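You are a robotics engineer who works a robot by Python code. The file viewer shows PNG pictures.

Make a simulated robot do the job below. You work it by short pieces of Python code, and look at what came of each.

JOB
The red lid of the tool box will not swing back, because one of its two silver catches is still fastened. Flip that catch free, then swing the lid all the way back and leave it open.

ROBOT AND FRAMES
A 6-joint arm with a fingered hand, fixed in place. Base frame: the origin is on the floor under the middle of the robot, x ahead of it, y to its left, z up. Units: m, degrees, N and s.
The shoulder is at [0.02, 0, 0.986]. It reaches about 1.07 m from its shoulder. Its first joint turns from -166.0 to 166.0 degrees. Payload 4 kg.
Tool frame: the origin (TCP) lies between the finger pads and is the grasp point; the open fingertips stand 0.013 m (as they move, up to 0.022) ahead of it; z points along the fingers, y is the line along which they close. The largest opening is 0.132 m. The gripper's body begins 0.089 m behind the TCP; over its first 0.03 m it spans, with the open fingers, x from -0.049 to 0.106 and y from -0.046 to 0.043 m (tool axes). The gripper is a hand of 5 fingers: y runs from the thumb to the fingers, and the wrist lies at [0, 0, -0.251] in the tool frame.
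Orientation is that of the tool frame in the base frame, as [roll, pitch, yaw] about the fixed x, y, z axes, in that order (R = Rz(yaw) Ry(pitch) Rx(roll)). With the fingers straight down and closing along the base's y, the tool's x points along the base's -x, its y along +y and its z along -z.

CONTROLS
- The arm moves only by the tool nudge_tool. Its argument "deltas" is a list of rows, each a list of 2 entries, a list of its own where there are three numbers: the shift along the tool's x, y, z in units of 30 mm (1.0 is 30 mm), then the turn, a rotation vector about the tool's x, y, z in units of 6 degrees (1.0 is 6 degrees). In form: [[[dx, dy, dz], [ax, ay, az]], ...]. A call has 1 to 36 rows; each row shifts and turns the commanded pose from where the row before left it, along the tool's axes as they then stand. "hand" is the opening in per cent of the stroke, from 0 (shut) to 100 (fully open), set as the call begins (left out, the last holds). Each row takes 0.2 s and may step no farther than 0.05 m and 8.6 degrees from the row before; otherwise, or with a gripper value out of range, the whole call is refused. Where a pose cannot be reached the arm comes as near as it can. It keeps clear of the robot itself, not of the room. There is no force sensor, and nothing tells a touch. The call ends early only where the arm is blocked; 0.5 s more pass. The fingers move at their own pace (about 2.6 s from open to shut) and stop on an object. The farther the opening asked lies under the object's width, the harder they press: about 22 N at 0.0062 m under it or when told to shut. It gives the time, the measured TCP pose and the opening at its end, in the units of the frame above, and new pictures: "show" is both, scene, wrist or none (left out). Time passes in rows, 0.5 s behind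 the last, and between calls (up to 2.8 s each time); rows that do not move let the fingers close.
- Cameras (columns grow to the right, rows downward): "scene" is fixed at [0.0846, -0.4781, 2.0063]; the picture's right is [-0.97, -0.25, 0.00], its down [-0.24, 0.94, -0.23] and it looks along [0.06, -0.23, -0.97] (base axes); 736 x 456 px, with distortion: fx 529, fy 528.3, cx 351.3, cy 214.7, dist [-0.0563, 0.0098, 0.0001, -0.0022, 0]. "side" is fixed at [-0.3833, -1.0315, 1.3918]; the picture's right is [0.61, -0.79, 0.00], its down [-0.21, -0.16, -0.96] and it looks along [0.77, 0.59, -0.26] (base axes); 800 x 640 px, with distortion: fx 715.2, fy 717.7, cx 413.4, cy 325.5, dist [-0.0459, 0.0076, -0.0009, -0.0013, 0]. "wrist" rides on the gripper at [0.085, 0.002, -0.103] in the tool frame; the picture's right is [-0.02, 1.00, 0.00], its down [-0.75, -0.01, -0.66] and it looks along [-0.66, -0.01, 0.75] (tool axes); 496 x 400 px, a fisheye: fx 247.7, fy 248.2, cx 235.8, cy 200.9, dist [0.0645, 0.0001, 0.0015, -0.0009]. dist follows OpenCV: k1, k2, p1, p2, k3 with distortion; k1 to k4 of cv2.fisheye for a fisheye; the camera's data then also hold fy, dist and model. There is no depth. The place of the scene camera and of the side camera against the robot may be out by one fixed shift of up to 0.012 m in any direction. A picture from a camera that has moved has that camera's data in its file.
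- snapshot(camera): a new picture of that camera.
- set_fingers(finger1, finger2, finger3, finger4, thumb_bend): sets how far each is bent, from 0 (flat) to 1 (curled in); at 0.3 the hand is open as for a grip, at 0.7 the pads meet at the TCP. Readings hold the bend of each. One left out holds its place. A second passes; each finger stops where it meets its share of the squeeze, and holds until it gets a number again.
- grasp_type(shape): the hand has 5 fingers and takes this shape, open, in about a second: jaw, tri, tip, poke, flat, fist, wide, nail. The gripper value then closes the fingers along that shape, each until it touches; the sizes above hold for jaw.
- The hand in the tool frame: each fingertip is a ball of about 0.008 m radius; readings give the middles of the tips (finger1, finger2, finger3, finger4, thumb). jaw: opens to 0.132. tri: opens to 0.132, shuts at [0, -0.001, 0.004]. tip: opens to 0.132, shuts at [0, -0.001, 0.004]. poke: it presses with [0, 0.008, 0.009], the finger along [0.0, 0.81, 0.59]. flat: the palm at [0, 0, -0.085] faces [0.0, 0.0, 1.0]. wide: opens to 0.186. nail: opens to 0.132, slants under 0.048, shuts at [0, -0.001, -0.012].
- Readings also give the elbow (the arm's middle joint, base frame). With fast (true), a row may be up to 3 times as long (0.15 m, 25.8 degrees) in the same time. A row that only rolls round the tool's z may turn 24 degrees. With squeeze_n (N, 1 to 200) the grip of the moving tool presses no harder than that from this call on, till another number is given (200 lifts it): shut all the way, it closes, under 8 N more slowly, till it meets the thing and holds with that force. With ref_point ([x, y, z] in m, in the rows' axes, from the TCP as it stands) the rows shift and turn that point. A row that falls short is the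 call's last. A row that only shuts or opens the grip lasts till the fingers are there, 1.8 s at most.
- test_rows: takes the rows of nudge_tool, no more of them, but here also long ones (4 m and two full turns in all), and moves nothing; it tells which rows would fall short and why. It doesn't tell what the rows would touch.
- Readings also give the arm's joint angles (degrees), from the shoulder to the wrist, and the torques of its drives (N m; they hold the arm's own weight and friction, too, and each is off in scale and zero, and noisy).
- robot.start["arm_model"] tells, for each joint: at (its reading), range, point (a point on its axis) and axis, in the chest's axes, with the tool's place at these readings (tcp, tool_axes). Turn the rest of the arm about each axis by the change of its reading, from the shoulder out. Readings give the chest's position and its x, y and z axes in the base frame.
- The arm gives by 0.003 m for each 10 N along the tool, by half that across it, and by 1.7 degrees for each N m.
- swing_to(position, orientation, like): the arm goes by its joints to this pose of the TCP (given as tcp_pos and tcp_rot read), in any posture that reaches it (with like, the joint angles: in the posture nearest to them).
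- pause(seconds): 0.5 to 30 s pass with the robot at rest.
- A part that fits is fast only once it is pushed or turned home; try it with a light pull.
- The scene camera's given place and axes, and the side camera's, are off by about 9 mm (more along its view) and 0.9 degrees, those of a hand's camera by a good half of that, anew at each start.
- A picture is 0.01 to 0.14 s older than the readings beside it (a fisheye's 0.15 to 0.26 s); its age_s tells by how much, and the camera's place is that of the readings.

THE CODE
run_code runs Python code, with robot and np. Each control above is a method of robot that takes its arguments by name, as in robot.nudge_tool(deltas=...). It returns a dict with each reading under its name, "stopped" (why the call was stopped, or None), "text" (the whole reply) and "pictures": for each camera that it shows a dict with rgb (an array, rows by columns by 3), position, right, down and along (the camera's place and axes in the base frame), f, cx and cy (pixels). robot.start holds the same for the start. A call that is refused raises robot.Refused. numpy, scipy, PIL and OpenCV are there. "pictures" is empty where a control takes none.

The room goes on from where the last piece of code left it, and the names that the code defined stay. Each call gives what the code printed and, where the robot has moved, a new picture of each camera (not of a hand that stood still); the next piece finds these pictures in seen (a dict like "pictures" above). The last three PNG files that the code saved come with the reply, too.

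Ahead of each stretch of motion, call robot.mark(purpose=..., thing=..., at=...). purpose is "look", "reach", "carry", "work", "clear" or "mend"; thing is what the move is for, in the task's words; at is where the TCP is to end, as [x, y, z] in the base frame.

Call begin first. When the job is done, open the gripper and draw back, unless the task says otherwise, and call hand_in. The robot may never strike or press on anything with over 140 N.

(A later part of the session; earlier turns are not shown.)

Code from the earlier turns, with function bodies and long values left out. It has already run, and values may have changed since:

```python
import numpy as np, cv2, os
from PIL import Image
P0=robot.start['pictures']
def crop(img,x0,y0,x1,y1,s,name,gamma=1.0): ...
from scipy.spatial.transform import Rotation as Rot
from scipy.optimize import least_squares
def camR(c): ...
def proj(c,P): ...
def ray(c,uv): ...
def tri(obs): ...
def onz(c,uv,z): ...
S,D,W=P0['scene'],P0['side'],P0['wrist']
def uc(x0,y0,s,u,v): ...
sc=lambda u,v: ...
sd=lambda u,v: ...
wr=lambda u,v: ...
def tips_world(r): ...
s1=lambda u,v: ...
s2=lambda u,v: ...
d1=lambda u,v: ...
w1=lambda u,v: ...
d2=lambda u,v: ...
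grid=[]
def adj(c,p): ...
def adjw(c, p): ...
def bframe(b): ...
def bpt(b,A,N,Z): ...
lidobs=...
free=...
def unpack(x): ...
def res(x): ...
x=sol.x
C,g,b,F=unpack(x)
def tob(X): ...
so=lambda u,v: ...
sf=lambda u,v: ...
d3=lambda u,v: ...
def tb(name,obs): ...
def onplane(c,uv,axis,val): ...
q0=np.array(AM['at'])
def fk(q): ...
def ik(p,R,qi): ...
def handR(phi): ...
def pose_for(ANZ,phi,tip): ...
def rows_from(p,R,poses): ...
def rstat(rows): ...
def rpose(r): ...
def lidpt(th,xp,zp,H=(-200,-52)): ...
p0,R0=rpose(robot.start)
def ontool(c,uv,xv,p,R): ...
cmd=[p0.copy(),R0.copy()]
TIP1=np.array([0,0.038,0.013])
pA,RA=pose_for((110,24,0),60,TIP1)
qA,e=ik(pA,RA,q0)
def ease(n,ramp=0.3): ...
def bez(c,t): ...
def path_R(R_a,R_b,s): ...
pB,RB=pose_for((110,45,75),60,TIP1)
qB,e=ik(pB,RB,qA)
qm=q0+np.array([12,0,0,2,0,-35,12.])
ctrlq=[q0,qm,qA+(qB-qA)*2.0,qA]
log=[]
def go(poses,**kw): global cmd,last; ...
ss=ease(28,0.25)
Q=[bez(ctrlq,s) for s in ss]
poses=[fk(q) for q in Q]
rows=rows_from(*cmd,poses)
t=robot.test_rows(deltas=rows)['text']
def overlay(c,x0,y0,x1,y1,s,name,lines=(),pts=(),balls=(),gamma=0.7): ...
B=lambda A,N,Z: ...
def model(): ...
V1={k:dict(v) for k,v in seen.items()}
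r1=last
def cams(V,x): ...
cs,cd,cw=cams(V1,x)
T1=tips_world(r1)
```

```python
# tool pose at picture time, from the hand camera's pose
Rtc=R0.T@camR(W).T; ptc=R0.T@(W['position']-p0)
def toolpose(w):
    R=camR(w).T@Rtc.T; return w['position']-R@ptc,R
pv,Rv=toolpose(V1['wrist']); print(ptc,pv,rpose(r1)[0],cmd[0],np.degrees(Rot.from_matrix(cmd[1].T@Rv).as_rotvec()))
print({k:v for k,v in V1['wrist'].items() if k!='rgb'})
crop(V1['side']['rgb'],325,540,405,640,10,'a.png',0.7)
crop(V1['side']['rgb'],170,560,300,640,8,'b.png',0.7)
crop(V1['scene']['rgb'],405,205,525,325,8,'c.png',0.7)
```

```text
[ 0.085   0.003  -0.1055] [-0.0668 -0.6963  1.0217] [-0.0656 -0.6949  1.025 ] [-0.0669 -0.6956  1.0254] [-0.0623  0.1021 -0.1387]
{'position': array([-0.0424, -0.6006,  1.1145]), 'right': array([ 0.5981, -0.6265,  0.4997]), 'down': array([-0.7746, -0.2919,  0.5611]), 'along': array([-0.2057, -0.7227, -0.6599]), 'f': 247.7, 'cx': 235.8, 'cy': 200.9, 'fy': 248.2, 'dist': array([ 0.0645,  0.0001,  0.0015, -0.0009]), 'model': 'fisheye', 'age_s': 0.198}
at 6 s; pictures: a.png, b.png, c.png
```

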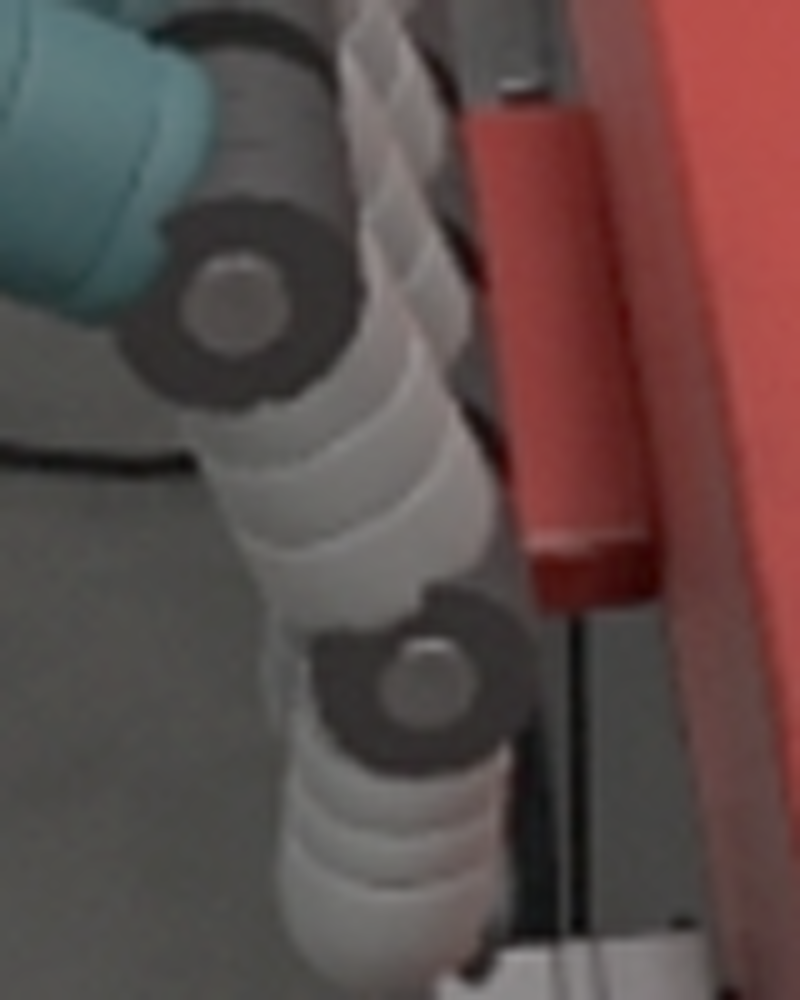

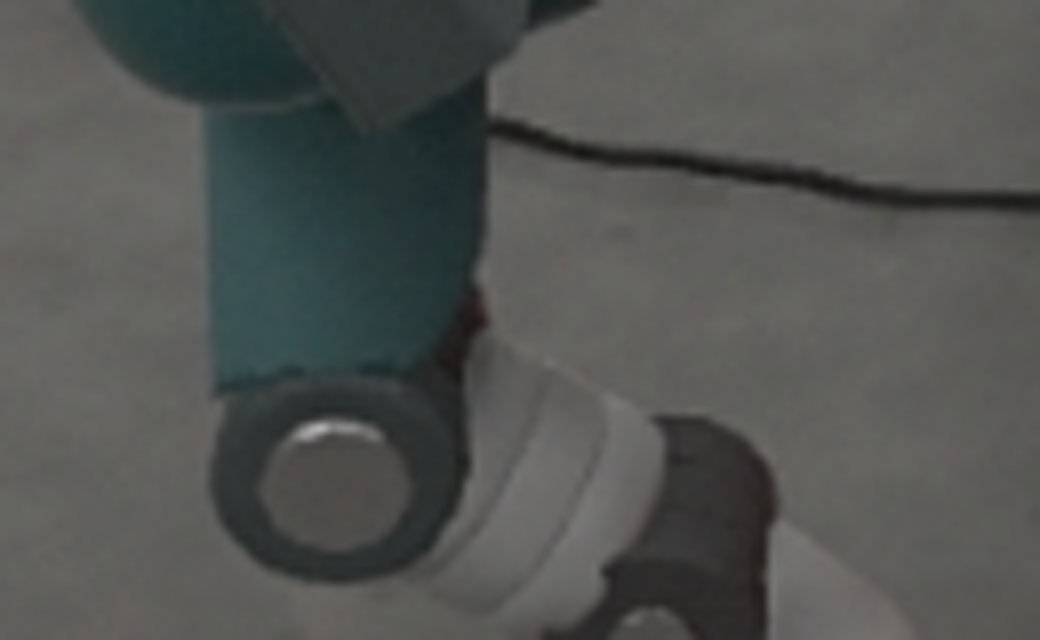

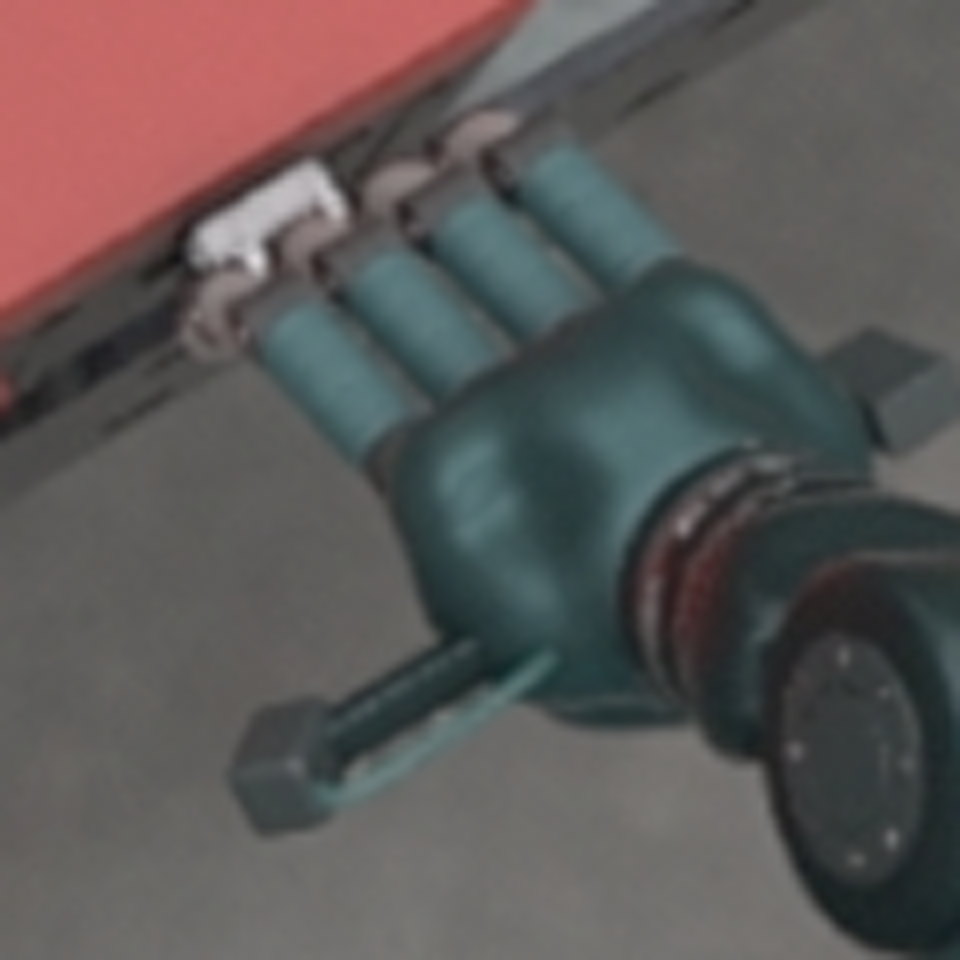

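```python
PTC=np.array([0.085,0.002,-0.103])
Rtc=Rot.from_matrix([R0.T@camR(W).T, cmd[1].T@camR(V1['wrist']).T]).mean().as_matrix()
def wcam(p,R,rgb,xw,dp=np.zeros(6)):
    R=Rot.from_rotvec(dp[3:]).as_matrix()@R; p=p+dp[:3]
    c=dict(W); c['rgb']=rgb; c['position']=p+R@PTC; c['right'],c['down'],c['along']=(R@Rtc).T
    return adjw(c,xw),p,R
w2=lambda u,v: uc(220,0,5,u,v); w3=lambda u,v: uc(225,85,11,u,v); d4=lambda u,v: uc(325,540,10,u,v)
tipsT0=np.array([[.035,.074,.005],[.012,.074,.005],[-.012,.074,.005],[-.035,.074,.005],[0,-.076,.003]])
tipsT1=np.array([[.035,.0376,.005],[.012,.0376,.005],[-.012,.0376,.005],[-.035,.0376,.005],[0,-.0397,.003]])
pose1=((cmd[0]+rpose(r1)[0])/2,cmd[1].copy())
handobs=[('D',0,tipsT0[i],d2(*uv),1.0) for i,uv in enumerate([(205,803),(275,799),(342,796),(408,793),(682,808)])]+[('S',0,tipsT0[4],s1(750,932),1.0),
  ('D',1,tipsT1[3],d4(391,888),1.0),('W1',1,tipsT1[0],w2(434,666),1.2),('W1',1,tipsT1[1],w2(400,858),1.2),('W1',1,tipsT1[2],w2(372,1017),1.2),
  ('W1',1,tipsT1[4],np.array([163.5,191]),1.5),('W',0,tipsT0[4],np.array([107.5,192.5]),1.5)]
# catch top corners, in box axes: params Ac, Ni, No, Zt
catchobs=[('W1',-1,'o',w3(392,490)),('W1',-1,'i',w3(682,425)),('W1',1,'o',w3(372,972)),('W1',1,'i',w3(625,885)),
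  ('S',-1,'o',sf(405,635)),('S',1,'o',sf(710,440)),('S',1,'i',sf(575,250)),('D',-1,'o',d3(305,1020)),('D',-1,'i',d3(492,1005))]
lidobs2=lidobs+[('W1',1,0,w2(408,1268))]
lineobs=[('W1',w2(612,400)),('W1',w2(668,20)),('W1',w2(570,630))]
def unpack2(x):
    C={'S':adj(S,x[0:6]+np.r_[x[18:21],0,0,0]),'D':adj(D,x[6:12]+np.r_[x[18:21],0,0,0])}
    C['W'],pa,Ra=wcam(p0,R0,W['rgb'],x[12:18],x[32:38]); C['W1'],pb,Rb=wcam(*pose1,V1['wrist']['rgb'],x[12:18],x[38:44])
    return C,x[21:26],x[26:32],[(pa,Ra),(pb,Rb)],x[44:49],x[49:].reshape(-1,3)
def res2(x):
    C,g,b,PP,k5,F=unpack2(x); r=[]
    e1=np.array([np.cos(g[3]),np.sin(g[3]),0]); e2=np.array([-np.sin(g[3]),np.cos(g[3]),0])
    for k,i,j,uv in grid: r+=list((proj(C[k],g[:3]+g[4]*(i*e1+j*e2))[0]-uv)/0.5)
    for k,f,X,uv,s in handobs: r+=list((proj(C[k],PP[f][0]+PP[f][1]@X)[0]-uv)/s)
    for k,s,bk,uv in lidobs2: r+=list((proj(C[k],bpt(b,s*b[4]/2,-bk*b[5],0))[0]-uv)/0.6)
    for k,s,io,uv in catchobs: r+=list((proj(C[k],bpt(b,k5[0]+s*k5[4],k5[1] if io=='i' else k5[2],k5[3]))[0]-uv)/0.6)
    for k,uv in lineobs:
        o,a,n=bframe(b); m=np.cross(a,C[k]['position']-o); m/=np.linalg.norm(m); r.append(ray(C[k],uv)@m*248/0.6)
    for X,(nm,ob) in zip(F,free.items()):
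        for k,uv in ob: r+=list((proj(C[k],X)[0]-uv)/0.8)
    sa=np.radians(0.55)
    r+=list(x[0:3]/0.006)+list(x[3:6]/sa)+list(x[6:9]/0.006)+list(x[9:12]/sa)+list(x[12:15]/0.0035)+list(x[15:18]/(sa*.6))+list(x[18:21]/0.005)
    for s in (32,38): r+=list(x[s:s+3]/0.0007)+list(x[s+3:s+6]/np.radians(0.15))
    r.append((g[4]-0.1)/0.0005)
    return np.array(r)
x20=np.r_[x[:32],np.zeros(12),0.11,0.003,0.026,-0.0375,0.018,x[32:]]
sol=least_squares(res2,x20,x_scale=0.01); x2=sol.x
b_old=b.copy()
C,g,b,PP,k5,F=unpack2(x2); S1,D1,W1=C['S'],C['D'],C['W1']
sg=np.sqrt(np.diag(np.linalg.inv(sol.jac.T@sol.jac)))
print('cost',sol.cost,len(sol.fun)); print(x2[:21].reshape(-1,3)); print('grid',g); print('box',b,np.degrees(b[3]),sg[26:32]); print('shift',tob(b_old[:3])*1000); print('catch',k5*1000, x2[32:44]); print([tob(f)*1000 for f in F])
print(np.round(sol.fun[2*len(grid):],1))
print('tips',np.round([tob(cmd[0]+cmd[1]@t)*1000 for t in tipsT1],1))
for nm,uv,xv in [('pip',(237,303),-.045),('dip',(427,683),-.044),('tip',(391,888),-.035)]: print(nm,ontool(D1,d4(*uv),xv,*PP[1]))
tb('hook tip near outer',[(S1,so(780,585)),(D1,d3(84,433))]); tb('keeper near outer top',[(S1,so(612,238)),(D1,d3(308,213))])
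for nm,p in dict(lip_ot=(356,730),lip_it=(458,724),lip_ob=(362,780),lip_ib=(462,772)).items(): print(nm,onplane(D1,d3(*p),0,0.034))
for nm,p in dict(plate_bot=(170,243),tab_under=(375,480),br1=(260,125),br2=(345,152),br3=(385,130)).items(): print(nm,onplane(W1,w3(*p),0,0.092 if nm[0]!='b' else 0.085))
print('skirt',onplane(W1,w2(295,450),1,0),onplane(W1,w2(240,1080),1,0))
```

```text
cost 34.850169580769105 233
[[ 0.0043  0.0075  0.006 ]
 [-0.0223  0.0034 -0.0117]
 [-0.0016 -0.0031 -0.0109]
 [-0.0006  0.0006  0.    ]
 [ 0.002  -0.0011 -0.0038]
 [-0.0105  0.0005 -0.0099]
 [ 0.0019  0.003  -0.0034]]
grid [ 0.5634 -0.2126  0.8501 -0.7841  0.0998]
box [ 0.0563 -0.6648  1.0318  2.3558  0.3993  0.2   ] 134.97512873542007 [0.0008 0.001  0.0008 0.0027 0.0014 0.0008]
shift [-1.0367  1.8247  1.319 ]
catch [110.0861   2.8396  24.966  -39.2727  18.1421] [-0.     -0.0003  0.0003 -0.0002 -0.0029  0.0014 -0.      0.0003 -0.0003  0.0007  0.0004  0.0007]
[array([-76.0159, -99.7637,   0.6421]), array([-35.7662,  13.7808, -45.4958]), array([ 33.0964,  13.9469, -43.8127])]
[-0.2 -0.  -0.3  0.1  0.3  0.   0.1  0.   0.6 -1.1  0.2  1.   0.4  0.7  0.   0.   0.4 -0.3  0.1  0.4 -0.1 -0.   0.2 -0.5 -0.8 -0.3  0.2  0.4 -0.2 -0.5 -1.
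 -1.8 -2.1 -0.6 -1.7  0.1  1.5  0.3  0.1 -0.9 -0.1 -1.2  0.6  0.3 -0.9 -0.2  0.1  0.4  0.1  0.3 -0.9 -0.1 -0.9  0.6  0.   0.9 -0.7  0.3  1.  -0.2  0.2  0.
 -0.4 -0.3  0.4  0.3 -0.  -0.2 -0.5  0.1  0.2  0.1 -0.  -0.4 -0.6 -0.3  0.   0.7  1.3  1.  -2.3  0.4 -1.2 -0.3 -0.5 -1.8 -0.1  0.1  0.   0.6 -0.3 -1.1 -1.8
  0.1 -1.7  0.4  0.6 -0.7 -0.  -0.5  0.5 -0.1 -1.1  0.5 -0.   0.4 -0.4  0.3  0.2  0.3 -0.5]
tips [[ 73.9  30.2   8. ]
 [ 96.9  30.3   8. ]
 [120.9  30.3   8. ]
 [143.9  30.3   8. ]
 [108.9  98.2 -28.9]]
pip [-45.   56.8 -48.4]
dip [-44.   51.5 -14.9]
tip [-35.   37.7   4.4]
hook tip near outer [-94.2  45.8 -80.6] [array([-0., -0.]), array([-0.1,  0. ])]
keeper near outer top [-93.1  11.4 -45.3] [array([0., 0.]), array([ 0., -0.])]
lip_ot [ 34.   14.3 -43.4]
lip_it [ 34.    1.5 -43.7]
lip_ob [ 34.   13.7 -50.7]
lip_ib [ 34.    1.1 -50.8]
plate_bot [ 92.   14.6 -84.2]
tab_under [ 92.   25.1 -41.4]
br1 [ 85.    5.2 -86.8]
br2 [ 85.    3.2 -78.2]
br3 [ 85.   -2.4 -81.2]
skirt [ 71.6   0.  -54. ] [198.8  -0.  -53.9]
at 6 s; pictures: none, as the robot has not moved
```

```python
TIP1=np.array([0,0.0376,0.005]); HC=np.array([3.65,-81.5])
def catch_ball(al,pre=2.0,s0=15.):
    t=np.radians(al); s=s0-8*t; h=50.2-pre
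    return HC+np.array([s*np.cos(t)+h*np.sin(t),-s*np.sin(t)+h*np.cos(t)])
pts=[(29,5),(26.5,-1),(23,-9),(20,-17),(18.5,-24),(18.2,-29),(18.5,-32.3)]+[tuple(catch_ball(al,2.3)) for al in (3,8,15,23,31,39,46,50)]
print(np.round(pts,1))
poses=[pose_for((110,N,Z),60,TIP1) for N,Z in pts]
print(rstat(rows_from(*cmd,poses)))
robot.mark(purpose='work',thing='the fastened silver catch',at=poses[-1][0].tolist())
r=go(poses)
```

```text
[[ 29.    5. ]
 [ 26.5  -1. ]
 [ 23.   -9. ]
 [ 20.  -17. ]
 [ 18.5 -24. ]
 [ 18.2 -29. ]
 [ 18.5 -32.3]
 [ 20.7 -34.4]
 [ 24.1 -36. ]
 [ 28.5 -38.6]
 [ 33.2 -42. ]
 [ 37.5 -45.9]
 [ 41.2 -50.3]
 [ 44.1 -54.4]
 [ 45.5 -56.9]]
(15, array([3.5, 6.5, 8.7, 8.5, 7.2, 5. , 3.3, 3.1, 3.7, 5.1, 5.8, 5.8, 5.7, 5. , 2.8]), array([0.1, 0. , 0. , 0. , 0. , 0. , 0. , 0. , 0. , 0. , 0. , 0. , 0. , 0. , 0. ]))
clock: 9.5
tcp_pos: [-0.0787, -0.6854, 0.9619]
tcp_rot: [150.0, 0.0, 45.2]
width: 0.0586
shape: jaw
bend: [0.52, 0.53, 0.53, 0.52, 0.52]
fingertips: [[0.0349, 0.0365, 0.0048], [0.0119, 0.0363, 0.006], [-0.0119, 0.0365, 0.0054], [-0.0347, 0.0376, 0.0049], [0.0, -0.04, 0.0032]]
joint angles: [112.2, 38.0, 0.0, 82.9, -37.3, 40.1, -38.1]
joint torques: [-2.37, -25.87, -0.19, -6.16, -1.22, -0.98, -0.04]
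elbow: [-0.0999, -0.2882, 1.319]
joints allow a turn about the tool's z of: [210.0, -130.0]
chest position: [0.0001, -0.0006, 0.9841]
chest axes: [[1.0, 0.0, 0.0001], [0.0, 1.0, -0.0001], [-0.0001, 0.0001, 1.0]]
stopped None err mm (box axes) [0.1 0.3 1.4] deg [ 0.    0.11 -0.19]
tips in box [[ 75.1  47.  -55.8]
 [ 98.1  46.5 -57. ]
 [121.9  46.5 -56.3]
 [144.7  45.7 -55.4]
 [110.2 113.9 -92.7]]
at 10 s; pictures: scene, wrist, side
```

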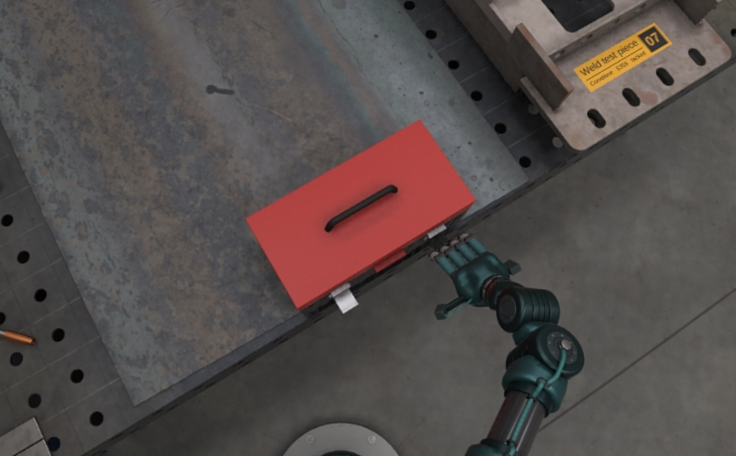

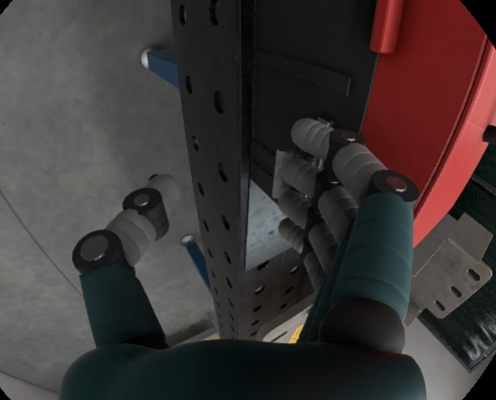

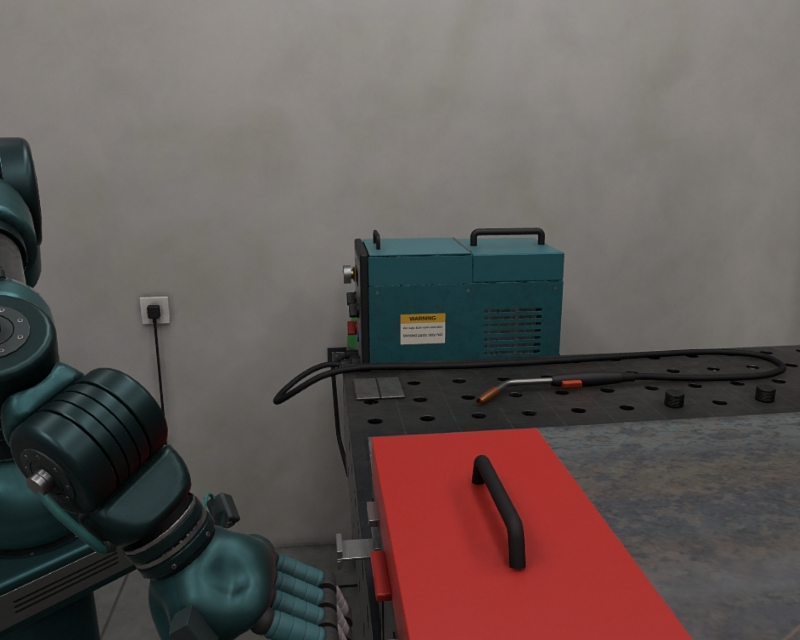

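```python
V2={k:dict(v) for k,v in seen.items()}
def curw(V=None,r=None):
    V=V or seen; r=r or last
    p,R=rpose(r); return wcam(p,R,V['wrist']['rgb'],x2[12:18])[0]
def curs(V=None):
    V=V or seen; c=dict(S1); c['rgb']=V['scene']['rgb']; d=dict(D1); d['rgb']=V['side']['rgb']; return c,d
def catchlines(al,Ac=110):
    t=np.radians(al); f=lambda A,s,h: B(A,*(HC+np.array([s*np.cos(t)+h*np.sin(t),-s*np.sin(t)+h*np.cos(t)])))
    return [[f(Ac-18,-.85,42.2),f(Ac-18,21.3,42.2),f(Ac+18,21.3,42.2),f(Ac+18,-.85,42.2),f(Ac-18,-.85,42.2)],[f(Ac-18,11,42),f(Ac-18,11,-3)]]
cw=curw()
overlay(cw,255,100,375,240,8,'a.png',catchlines(50),balls=tips_world(last),gamma=0.55)
crop(cw['rgb'],255,100,375,240,8,'b.png',0.55)
crop(seen['scene']['rgb'],405,205,485,285,10,'c.png',0.7)
```

```text
at 10 s; pictures: a.png, b.png, c.png
```

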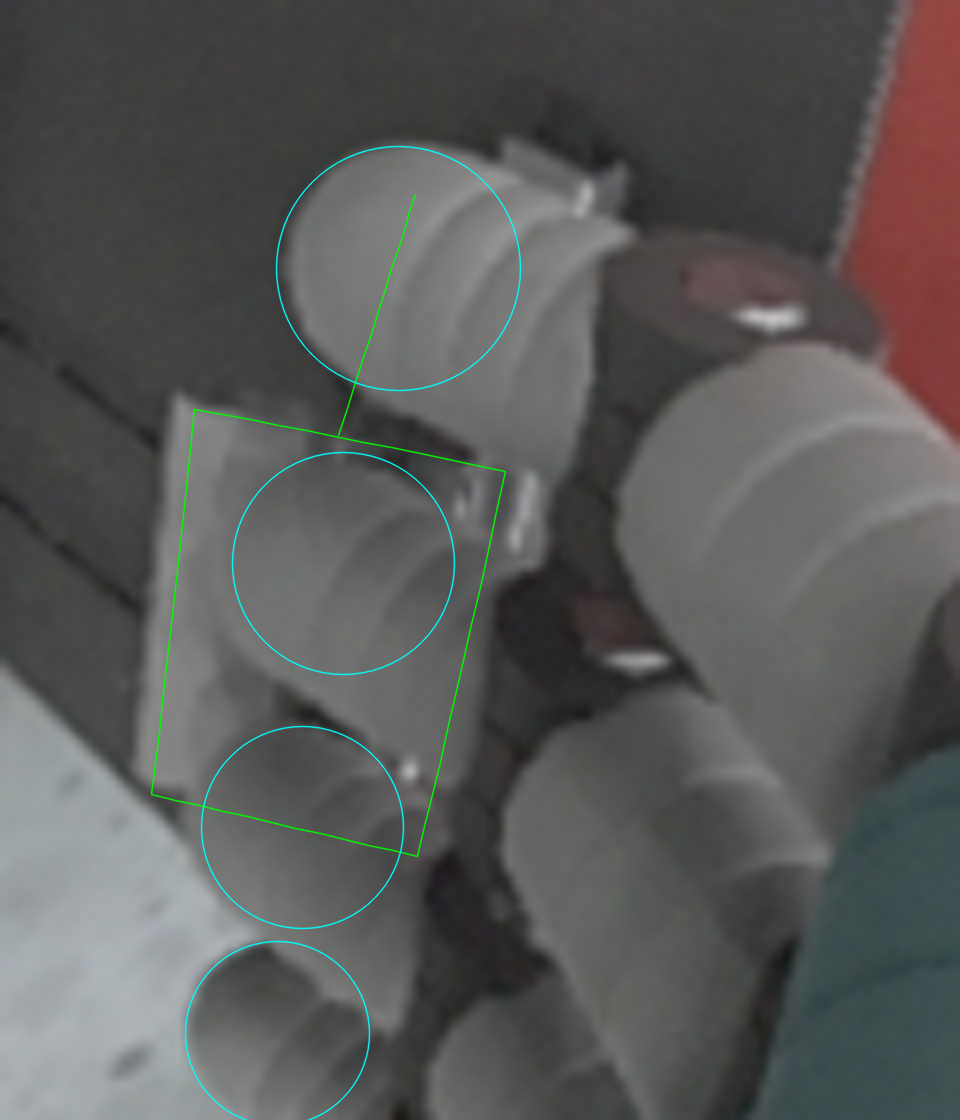

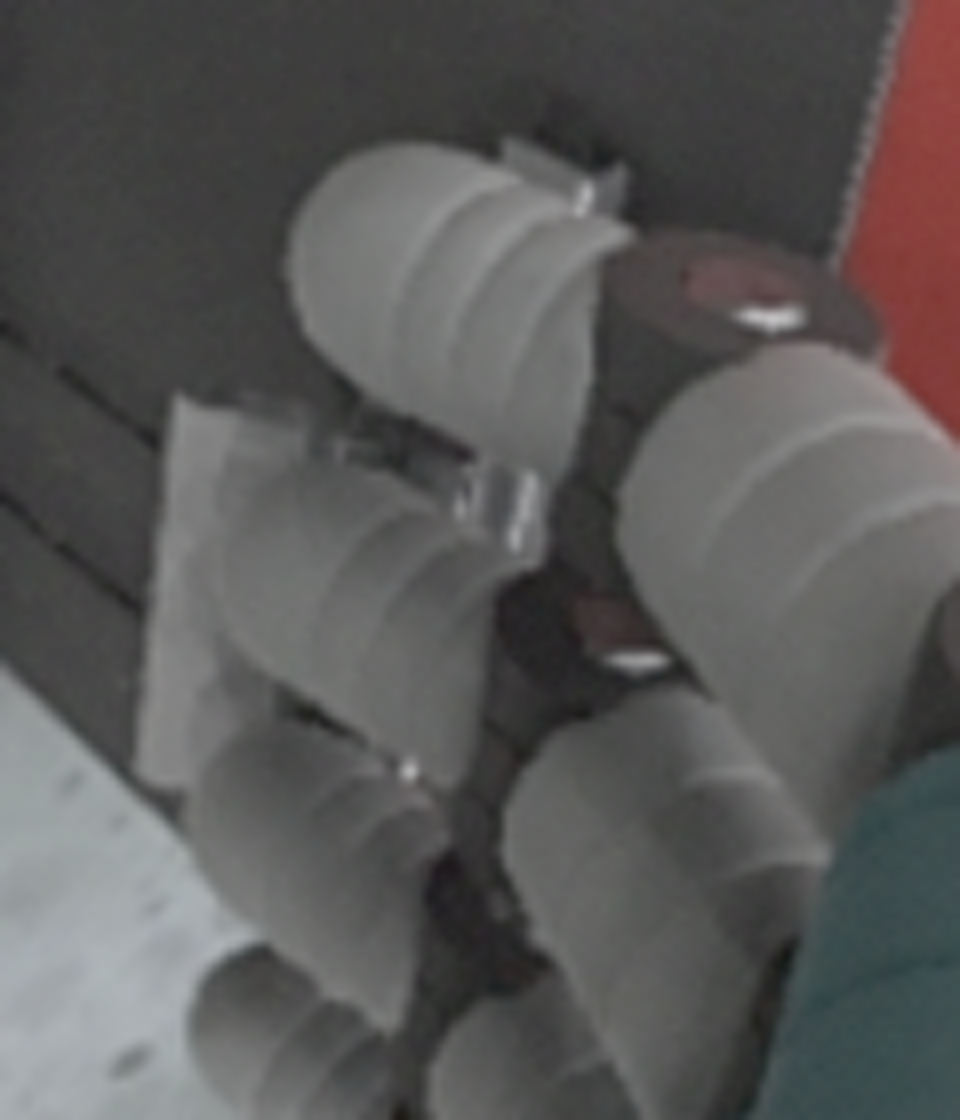

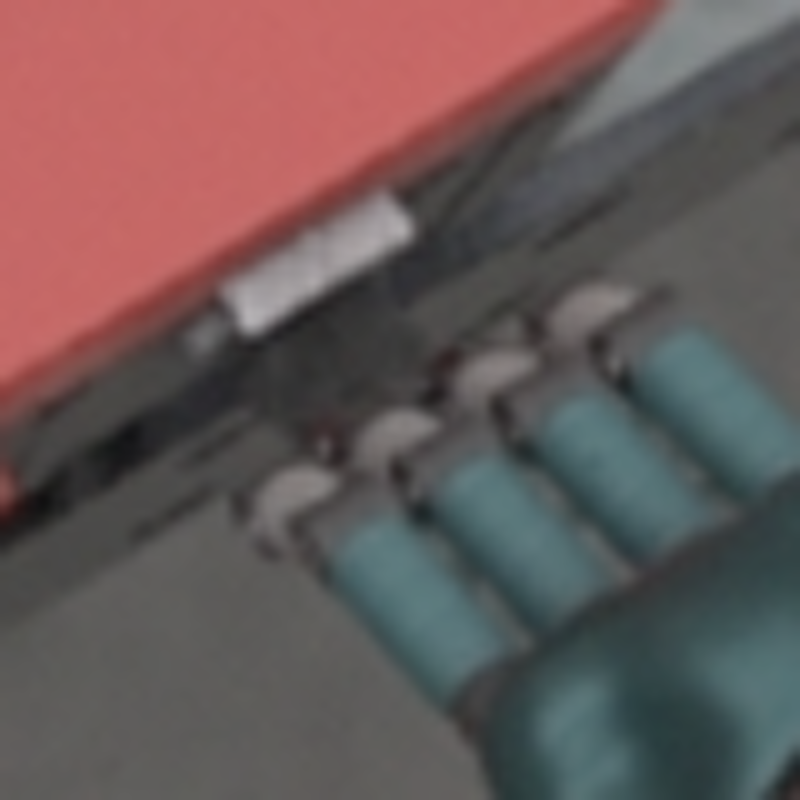

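```python
pts=[tuple(catch_ball(al,2.3)) for al in (53,59,66,73,80,85,88)]
e=np.array(pts[-1]); pts+=[tuple(e+[3,-0.5]),tuple(e+[8,0]),tuple(e+[12,1])]
print(np.round(pts,1))
poses=[pose_for((110,N,Z),60,TIP1) for N,Z in pts]
robot.mark(purpose='work',thing='the fastened silver catch',at=poses[-1][0].tolist())
r=go(poses)
```

```text
[[ 46.5 -58.7]
 [ 48.2 -62.6]
 [ 49.8 -67.3]
 [ 50.9 -72.1]
 [ 51.5 -77. ]
 [ 51.6 -80.4]
 [ 51.6 -82.5]
 [ 54.6 -83. ]
 [ 59.6 -82.5]
 [ 63.6 -81.5]]
clock: 11.9
tcp_pos: [-0.0913, -0.6735, 0.9375]
tcp_rot: [150.0, -0.1, 45.1]
width: 0.0599
shape: jaw
bend: [0.52, 0.52, 0.52, 0.52, 0.52]
fingertips: [[0.0349, 0.0365, 0.0048], [0.0113, 0.0377, 0.006], [-0.0122, 0.038, 0.0063], [-0.0347, 0.0376, 0.0049], [0.0, -0.04, 0.0032]]
joint angles: [113.5, 38.2, 0.0, 86.8, -35.8, 37.3, -42.1]
joint torques: [0.49, -27.29, -0.7, -5.5, -0.68, -0.51, -0.08]
elbow: [-0.1065, -0.2888, 1.3172]
joints allow a turn about the tool's z of: [210.0, -130.0]
chest position: [0.0002, -0.0007, 0.9841]
chest axes: [[1.0, 0.0, 0.0], [0.0, 1.0, 0.0], [0.0, 0.0, 1.0]]
stopped None err mm (box axes) [ 0.6 -0.5  1.7] deg [ 0.    0.15 -0.06]
tips in box [[  75.6   64.3  -80.2]
 [  99.2   62.6  -80.6]
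 [ 122.7   62.1  -80.8]
 [ 145.2   63.1  -79.8]
 [ 110.6  131.2 -117.1]]
at 12 s; pictures: scene, wrist, side
```

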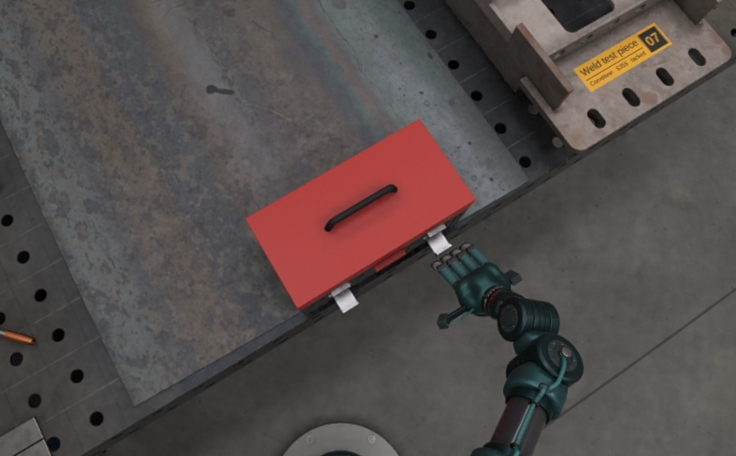

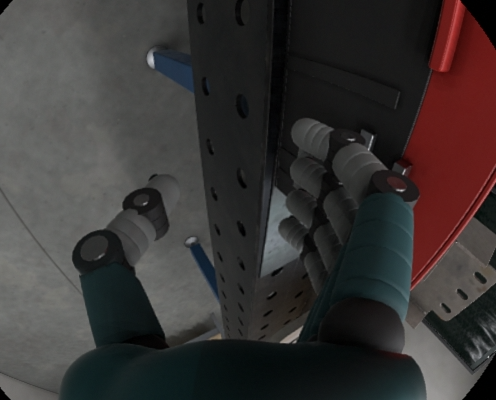

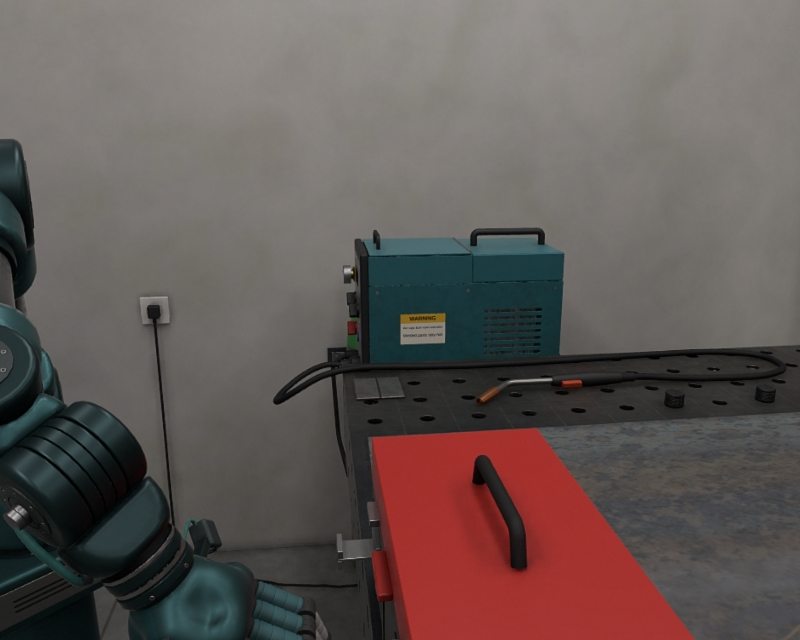

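```python
from scipy.ndimage import map_coordinates
V3={k:dict(v) for k,v in seen.items()}
def redness(img):
    f=img.astype(float); return f[...,0]-0.5*(f[...,1]+f[...,2])
def edge_pts(c,Pa,Pb,n=14,w=5,lo=0.08,hi=0.92,chan=None):
    I=redness(c['rgb']) if chan is None else chan; out=[]
    for t in np.linspace(lo,hi,n):
        X=Pa+(Pb-Pa)*t; u=proj(c,X)[0]; d=proj(c,X+(Pb-Pa)*0.01)[0]-u; d/=np.linalg.norm(d); nn=np.array([-d[1],d[0]])
        if not(w+2<u[0]<I.shape[1]-w-2 and w+2<u[1]<I.shape[0]-w-2): continue
        s=np.arange(-w,w+.01,.25); pr=np.mean([map_coordinates(I,[(u[1]+k*d[1]+s*nn[1]),(u[0]+k*d[0]+s*nn[0])],order=3) for k in(-2,-1,0,1,2)],0)
        gq=np.abs(np.gradient(pr)); i=gq.argmax(); m=slice(max(i-4,0),i+5); out.append(u+nn*(s[m]*gq[m]).sum()/gq[m].sum())
    return out
def fit_box(V,b0):
    cs,cd=curs(V); ob=[]
    cor=lambda bb:[bpt(bb,-bb[4]/2,0,0),bpt(bb,bb[4]/2,0,0),bpt(bb,bb[4]/2,-bb[5],0),bpt(bb,-bb[4]/2,-bb[5],0)]
    K=cor(b0)
    for c,es in ((cs,(1,2,3)),(cd,(0,2,3))):
        for e in es:
            for u in edge_pts(c,K[e],K[(e+1)%4],w=4): ob.append((c,e,ray(c,u)))
    def f(z):
        bb=b0.copy(); bb[[0,1,3]]+=z; K=cor(bb); r=[]
        for c,e,v in ob:
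            m=np.cross(K[e]-c['position'],K[(e+1)%4]-c['position']); r.append(v@m/np.linalg.norm(m)*c['f'])
        return r
    s=least_squares(f,np.zeros(3),loss='soft_l1',x_scale=0.01); return s.x,np.std(s.fun)
z0,e0=fit_box(P0,b); z3,e3=fit_box(V3,b); print(z0,e0,z3,e3)
dz=z3-z0; print('shift along a,n mm',dz[:2]@bframe(b)[1][:2]*1000,dz[:2]@bframe(b)[2][:2]*1000,'yaw',np.degrees(dz[2]))
b_start=b.copy(); b=b.copy(); b[[0,1,3]]+=dz
cs,cd=curs(); cw=curw()
overlay(cs,310,205,485,330,6,'a.png',model()[:1]+catchlines(90)+catchlines(90,-112))
overlay(cw,370,0,496,200,6,'b.png',model()[:2]+[[B(-34,0,-43.5),B(-34,14,-43.5),B(34,14,-43.5),B(34,0,-43.5)],[B(-34,14,-51),B(34,14,-51),B(34,0,-51)]])
```

```text
[0.0005 0.0011 0.0021] 0.2047583397901424 [ 0.0009 -0.0002  0.0071] 0.20533089332319981
shift along a,n mm 0.555858868582661 -1.1992529186745033 yaw 0.28639897228458344
at 12 s; pictures: a.png, b.png
```

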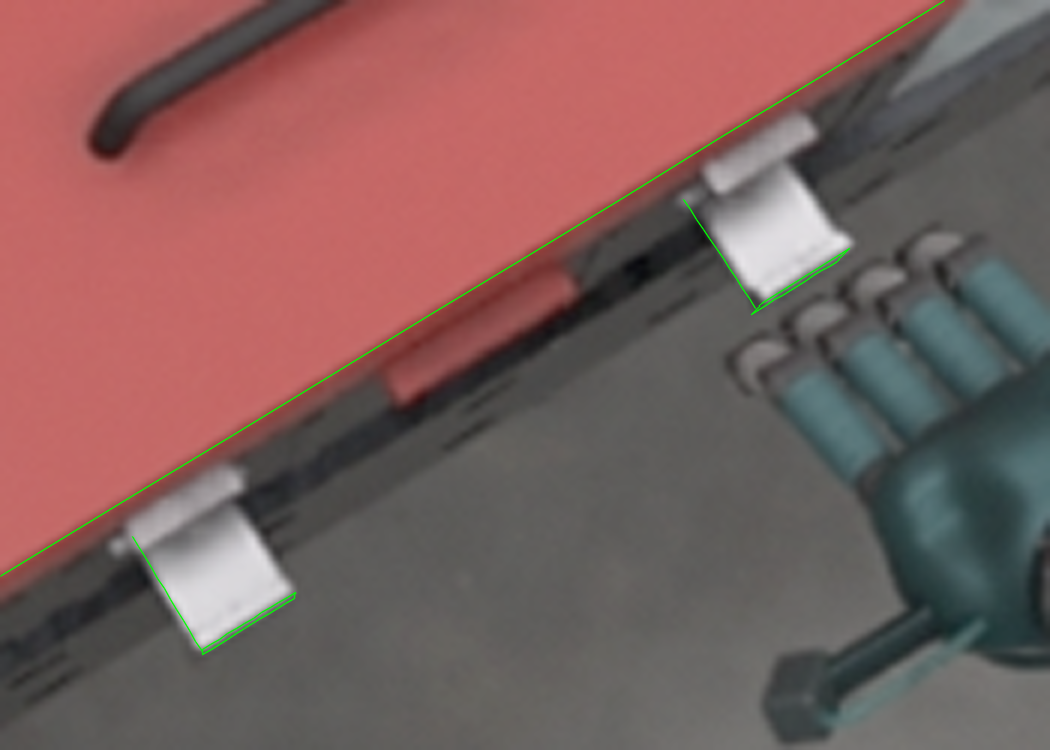

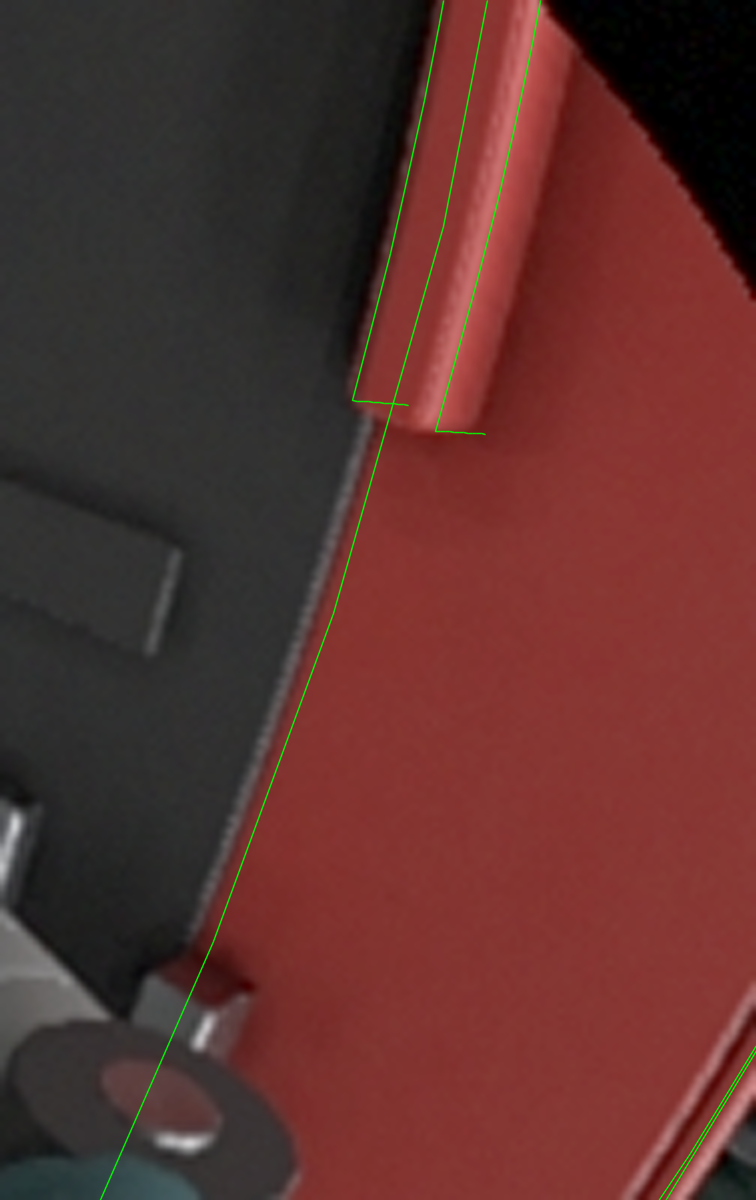

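```python
from scipy.optimize import fsolve
def chain(w,thumb=False):
    tip=np.array([w/2+(10 if thumb else 8),3 if thumb else 5.]); base_=np.array([30.,-88]); L=(47.3,34,23.5)
    def J(z):
        an=[z[0],z[0]-z[1],z[0]-1.65*z[1]]; P=[base_]
        for l,t in zip(L,an): P.append(P[-1]+l*np.array([np.sin(t),np.cos(t)]))
        return np.array(P)
    z=least_squares(lambda z:J(z)[-1]-tip,[.55,.6]).x; P=J(z)
    if thumb: P[:,0]*=-1
    return P
for w in (132,80,60,14): print(w,np.round(chain(w),1).tolist(),np.round(chain(w,True),1).tolist())
def thumbT(w): return np.array([0,-(w/2+10),3])/1000
def fingT(w): return np.array([0,(w/2+8),5])/1000
def handpts(p,R,w):
    out=[]
    for th,xs in ((False,(35,12,-12,-35)),(True,(0,))):
        P=chain(w,th)
        for x_ in xs:
            for i,(ra,rb) in enumerate(((11,11),(10,9.5),(9,8))):
                for t in np.linspace(0,1,6):
                    q=P[i]+(P[i+1]-P[i])*t; out.append(np.r_[tob(p+R@np.array([x_,q[0],q[1]])/1000)*1000,ra+(rb-ra)*t,th])
    out.append(np.r_[tob(p+R@np.array([.09,0,-.11]))*1000,25,0])
    return np.array(out)
def boxd(X,lo,hi):
    d=np.maximum(np.array(lo)-X,X-np.array(hi)); return np.linalg.norm(np.maximum(d,0),axis=1)+np.minimum(d.max(1),0)
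obst={'box':((-200,-200,-182),(200,0,0)),'lip':((-35,0,-51.5),(35,14,-43.5)),'catchR':((90,0,-104),(130,46,-80)),'catchL':((-131,0,-104),(-92,46,-80)),'handle':((-85,-108,0),(85,-92,40)),'table':((-900,-900,-400),(900,28,-182))}
WL=82.
pL,RL=pose_for((0,10.3,-63.5),20,thumbT(WL))
pc,Rc=cmd
o,a_,n_=bframe(b); Zh=np.array([0,0,1.])
ctrl=[pc,pc+0.015*n_+0.05*Zh-0.03*a_,pL+0.085*n_+0.002*Zh,pL+0.04*n_,pL]
ss=ease(18,0.3)
posesA=[(bez(ctrl,s),path_R(Rc,RL,np.sin(min(1,s/0.8)*np.pi/2)**1.5)) for s in ss]
rows=rows_from(*cmd,posesA); print(rstat(rows))
q=np.array(last['joint angles'])
for i,(p,R) in enumerate(posesA):
    w=min(WL,60+10*(i+2)); H=handpts(p,R,w); q,e=ik(p,R,q)
    print(i,np.round(tob(p+R@thumbT(w))*1000),np.round(tob(p+R@fingT(w))*1000),{k:round((boxd(H[:,:3],*v)-H[:,3]).min()) for k,v in obst.items()},np.round(q))
print(robot.test_rows(deltas=rows)['text'])
```

```text
132 [[30.0, -88.0], [58.2, -50.0], [70.0, -18.2], [74.0, 5.0]] [[-30.0, -88.0], [-60.8, -52.1], [-72.8, -20.3], [-76.0, 3.0]]
80 [[30.0, -88.0], [58.5, -50.2], [58.0, -16.2], [48.0, 5.0]] [[-30.0, -88.0], [-60.7, -52.0], [-60.5, -18.0], [-50.0, 3.0]]
60 [[30.0, -88.0], [55.6, -48.2], [51.1, -14.5], [38.0, 5.0]] [[-30.0, -88.0], [-58.0, -49.8], [-53.7, -16.1], [-40.0, 3.0]]
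14 [[30.0, -88.0], [44.3, -42.9], [32.0, -11.2], [15.0, 5.0]] [[-30.0, -88.0], [-47.3, -44.0], [-34.8, -12.3], [-17.0, 3.0]]
(18, array([ 2.5,  7.2, 11.4, 14.6, 16.6, 16.9, 16.4, 15.6, 14.7, 13.8, 13. , 12.4, 12. , 11.4,  9.9,  7.7,  4.8,  1.6]), array([0.1, 0.8, 1.9, 3.3, 4.5, 5.1, 5.2, 5. , 4.5, 3.9, 3. , 2. , 0.8, 0. , 0. , 0. , 0. , 0. ]))
0 [ 107.  143. -122.] [108.  57. -74.] {'box': 49, 'lip': 49, 'catchR': 4, 'catchL': 150, 'handle': 150, 'table': 104} [114.  38.   0.  87. -36.  37. -42.]
1 [ 103.  145. -117.] [104.  58. -67.] {'box': 50, 'lip': 48, 'catchR': 9, 'catchL': 152, 'handle': 149, 'table': 110} [114.  37.   0.  88. -37.  36. -42.]
2 [  96.  145. -109.] [ 97.  60. -57.] {'box': 51, 'lip': 45, 'catchR': 19, 'catchL': 148, 'handle': 149, 'table': 121} [115.  36.   0.  90. -38.  35. -42.]
3 [  86.  143. -101.] [ 87.  61. -44.] {'box': 53, 'lip': 41, 'catchR': 31, 'catchL': 141, 'handle': 149, 'table': 132} [116.  34.   0.  93. -41.  32. -42.]
4 [ 74. 138. -93.] [ 74.  61. -30.] {'box': 52, 'lip': 41, 'catchR': 44, 'catchL': 133, 'handle': 147, 'table': 133} [117.  33.   0.  96. -44.  28. -42.]
5 [ 61. 130. -87.] [ 61.  59. -17.] {'box': 51, 'lip': 44, 'catchR': 57, 'catchL': 127, 'handle': 144, 'table': 132} [118.  32.   0. 100. -48.  23. -43.]
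6 [ 48. 120. -81.] [48. 56. -5.] {'box': 48, 'lip': 49, 'catchR': 68, 'catchL': 122, 'handle': 140, 'table': 129} [119.  32.   0. 103. -51.  18. -45.]
7 [ 37. 109. -76.] [37. 51.  5.] {'box': 43, 'lip': 53, 'catchR': 75, 'catchL': 119, 'handle': 135, 'table': 125} [119.  32.   0. 106. -55.  13. -47.]
8 [ 27.  97. -73.] [27. 45. 13.] {'box': 39, 'lip': 57, 'catchR': 74, 'catchL': 117, 'handle': 129, 'table': 121} [120.  32.   0. 108. -58.   8. -49.]
9 [ 18.  84. -69.] [18. 38. 20.] {'box': 35, 'lip': 60, 'catchR': 74, 'catchL': 109, 'handle': 122, 'table': 118} [119.  33.   0. 110. -60.   4. -50.]
10 [ 11.  71. -67.] [11. 30. 24.] {'box': 31, 'lip': 51, 'catchR': 76, 'catchL': 99, 'handle': 114, 'table': 115} [119.  33.   0. 111. -62.   1. -52.]
11 [  6.  58. -65.] [ 6. 20. 27.] {'box': 26, 'lip': 38, 'catchR': 78, 'catchL': 92, 'handle': 104, 'table': 112} [118.  34.   0. 112. -63.  -1. -52.]
12 [  3.  46. -64.] [ 3. 10. 29.] {'box': 22, 'lip': 26, 'catchR': 80, 'catchL': 88, 'handle': 94, 'table': 111} [116.  34.   0. 111. -63.  -3. -52.]
13 [  1.  34. -64.] [ 1. -2. 30.] {'box': 22, 'lip': 16, 'catchR': 81, 'catchL': 85, 'handle': 82, 'table': 110} [115.  34.   0. 111. -63.  -4. -51.]
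14 [  0.  24. -64.] [  0. -12.  30.] {'box': 16, 'lip': 8, 'catchR': 81, 'catchL': 84, 'handle': 72, 'table': 108} [114.  35.   0. 110. -62.  -4. -50.]
15 [  0.  17. -63.] [  0. -19.  30.] {'box': 9, 'lip': 4, 'catchR': 82, 'catchL': 84, 'handle': 65, 'table': 107} [113.  35.   0. 109. -61.  -5. -49.]
16 [  0.  12. -63.] [  0. -24.  30.] {'box': 4, 'lip': 4, 'catchR': 82, 'catchL': 84, 'handle': 60, 'table': 107} [113.  35.   0. 109. -61.  -5. -49.]
17 [ -0.  10. -64.] [ -0. -26.  30.] {'box': 2, 'lip': 4, 'catchR': 82, 'catchL': 84, 'handle': 58, 'table': 107} [112.  35.   0. 109. -61.  -5. -48.]
every row is in reach
fingertips at the last pose, as now bent (base frame): [[0.097, -0.657, 1.052], [0.081, -0.674, 1.052], [0.064, -0.691, 1.052], [0.047, -0.707, 1.052], [0.052, -0.662, 0.98]]
at 12 s; pictures: scene, wrist, side
```

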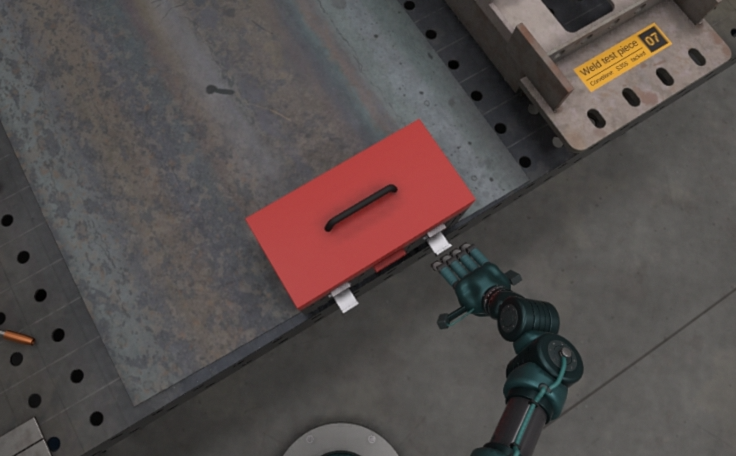

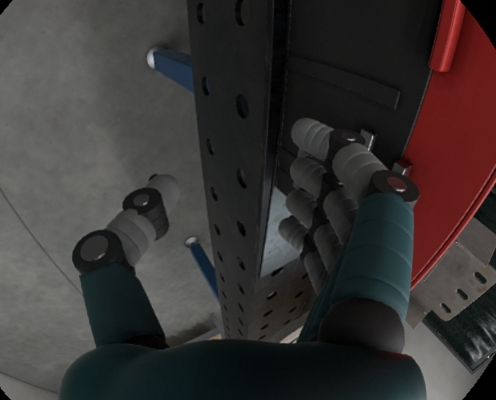

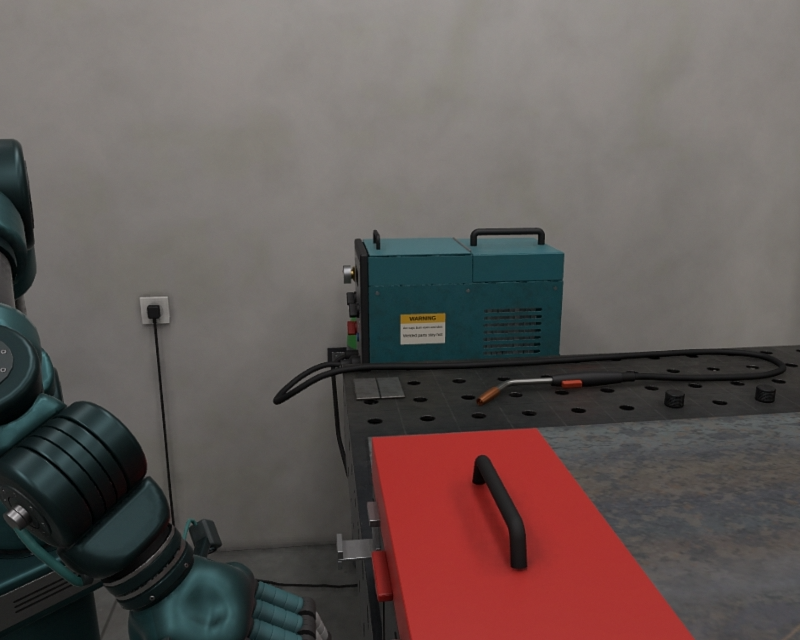

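```python
ctrl=[pc,pc+0.04*n_+0.045*Zh-0.02*a_,pL+0.075*n_+0.002*Zh,pL+0.04*n_,pL]
ss=ease(18,0.25)
posesA=[(bez(ctrl,s),path_R(Rc,RL,np.sin(min(1,s/0.8)*np.pi/2)**1.5)) for s in ss]
cl=[]
for i,(p,R) in enumerate(posesA):
    H=handpts(p,R,min(WL,60+10*(i+2))); cl.append(round(min((boxd(H[:,:3],*v)-H[:,3]).min() for v in obst.values())))
print(cl)
assert min(cl)>=2
robot.mark(purpose='reach',thing='the lip of the red lid',at=pL.tolist())
r=go(posesA,hand=WL/132*100)
```

```text
[5, 13, 24, 36, 47, 50, 53, 47, 41, 36, 30, 26, 22, 17, 9, 5, 4, 2]
clock: 15.8
tcp_pos: [0.0601, -0.6713, 1.0181]
tcp_rot: [110.3, -0.1, 45.3]
width: 0.0819
shape: jaw
bend: [0.45, 0.45, 0.45, 0.45, 0.45]
fingertips: [[0.0363, 0.0489, 0.0045], [0.0117, 0.0484, 0.0055], [-0.012, 0.0494, 0.0053], [-0.0354, 0.0492, 0.0046], [-0.0005, -0.052, 0.0039]]
joint angles: [112.2, 35.3, 0.0, 108.0, -60.4, -4.6, -48.0]
joint torques: [0.27, -25.21, -0.42, -4.68, -1.9, -0.91, -0.02]
elbow: [-0.0923, -0.2763, 1.3339]
joints allow a turn about the tool's z of: [220.0, -120.0]
chest position: [0.0002, -0.0007, 0.9841]
chest axes: [[1.0, 0.0, 0.0], [0.0, 1.0, 0.0], [0.0, 0.0, 1.0]]
stopped None err mm (box axes) [ 1.4 -1.7  0.8] deg [0.3  0.07 0.08]
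tips in box [[-34.8 -27.2  30.6]
 [-10.2 -28.   29.8]
 [ 13.5 -28.2  30.7]
 [ 36.9 -27.4  30.8]
 [  1.8   8.3 -63.8]]
at 16 s; pictures: scene, wrist, side
```

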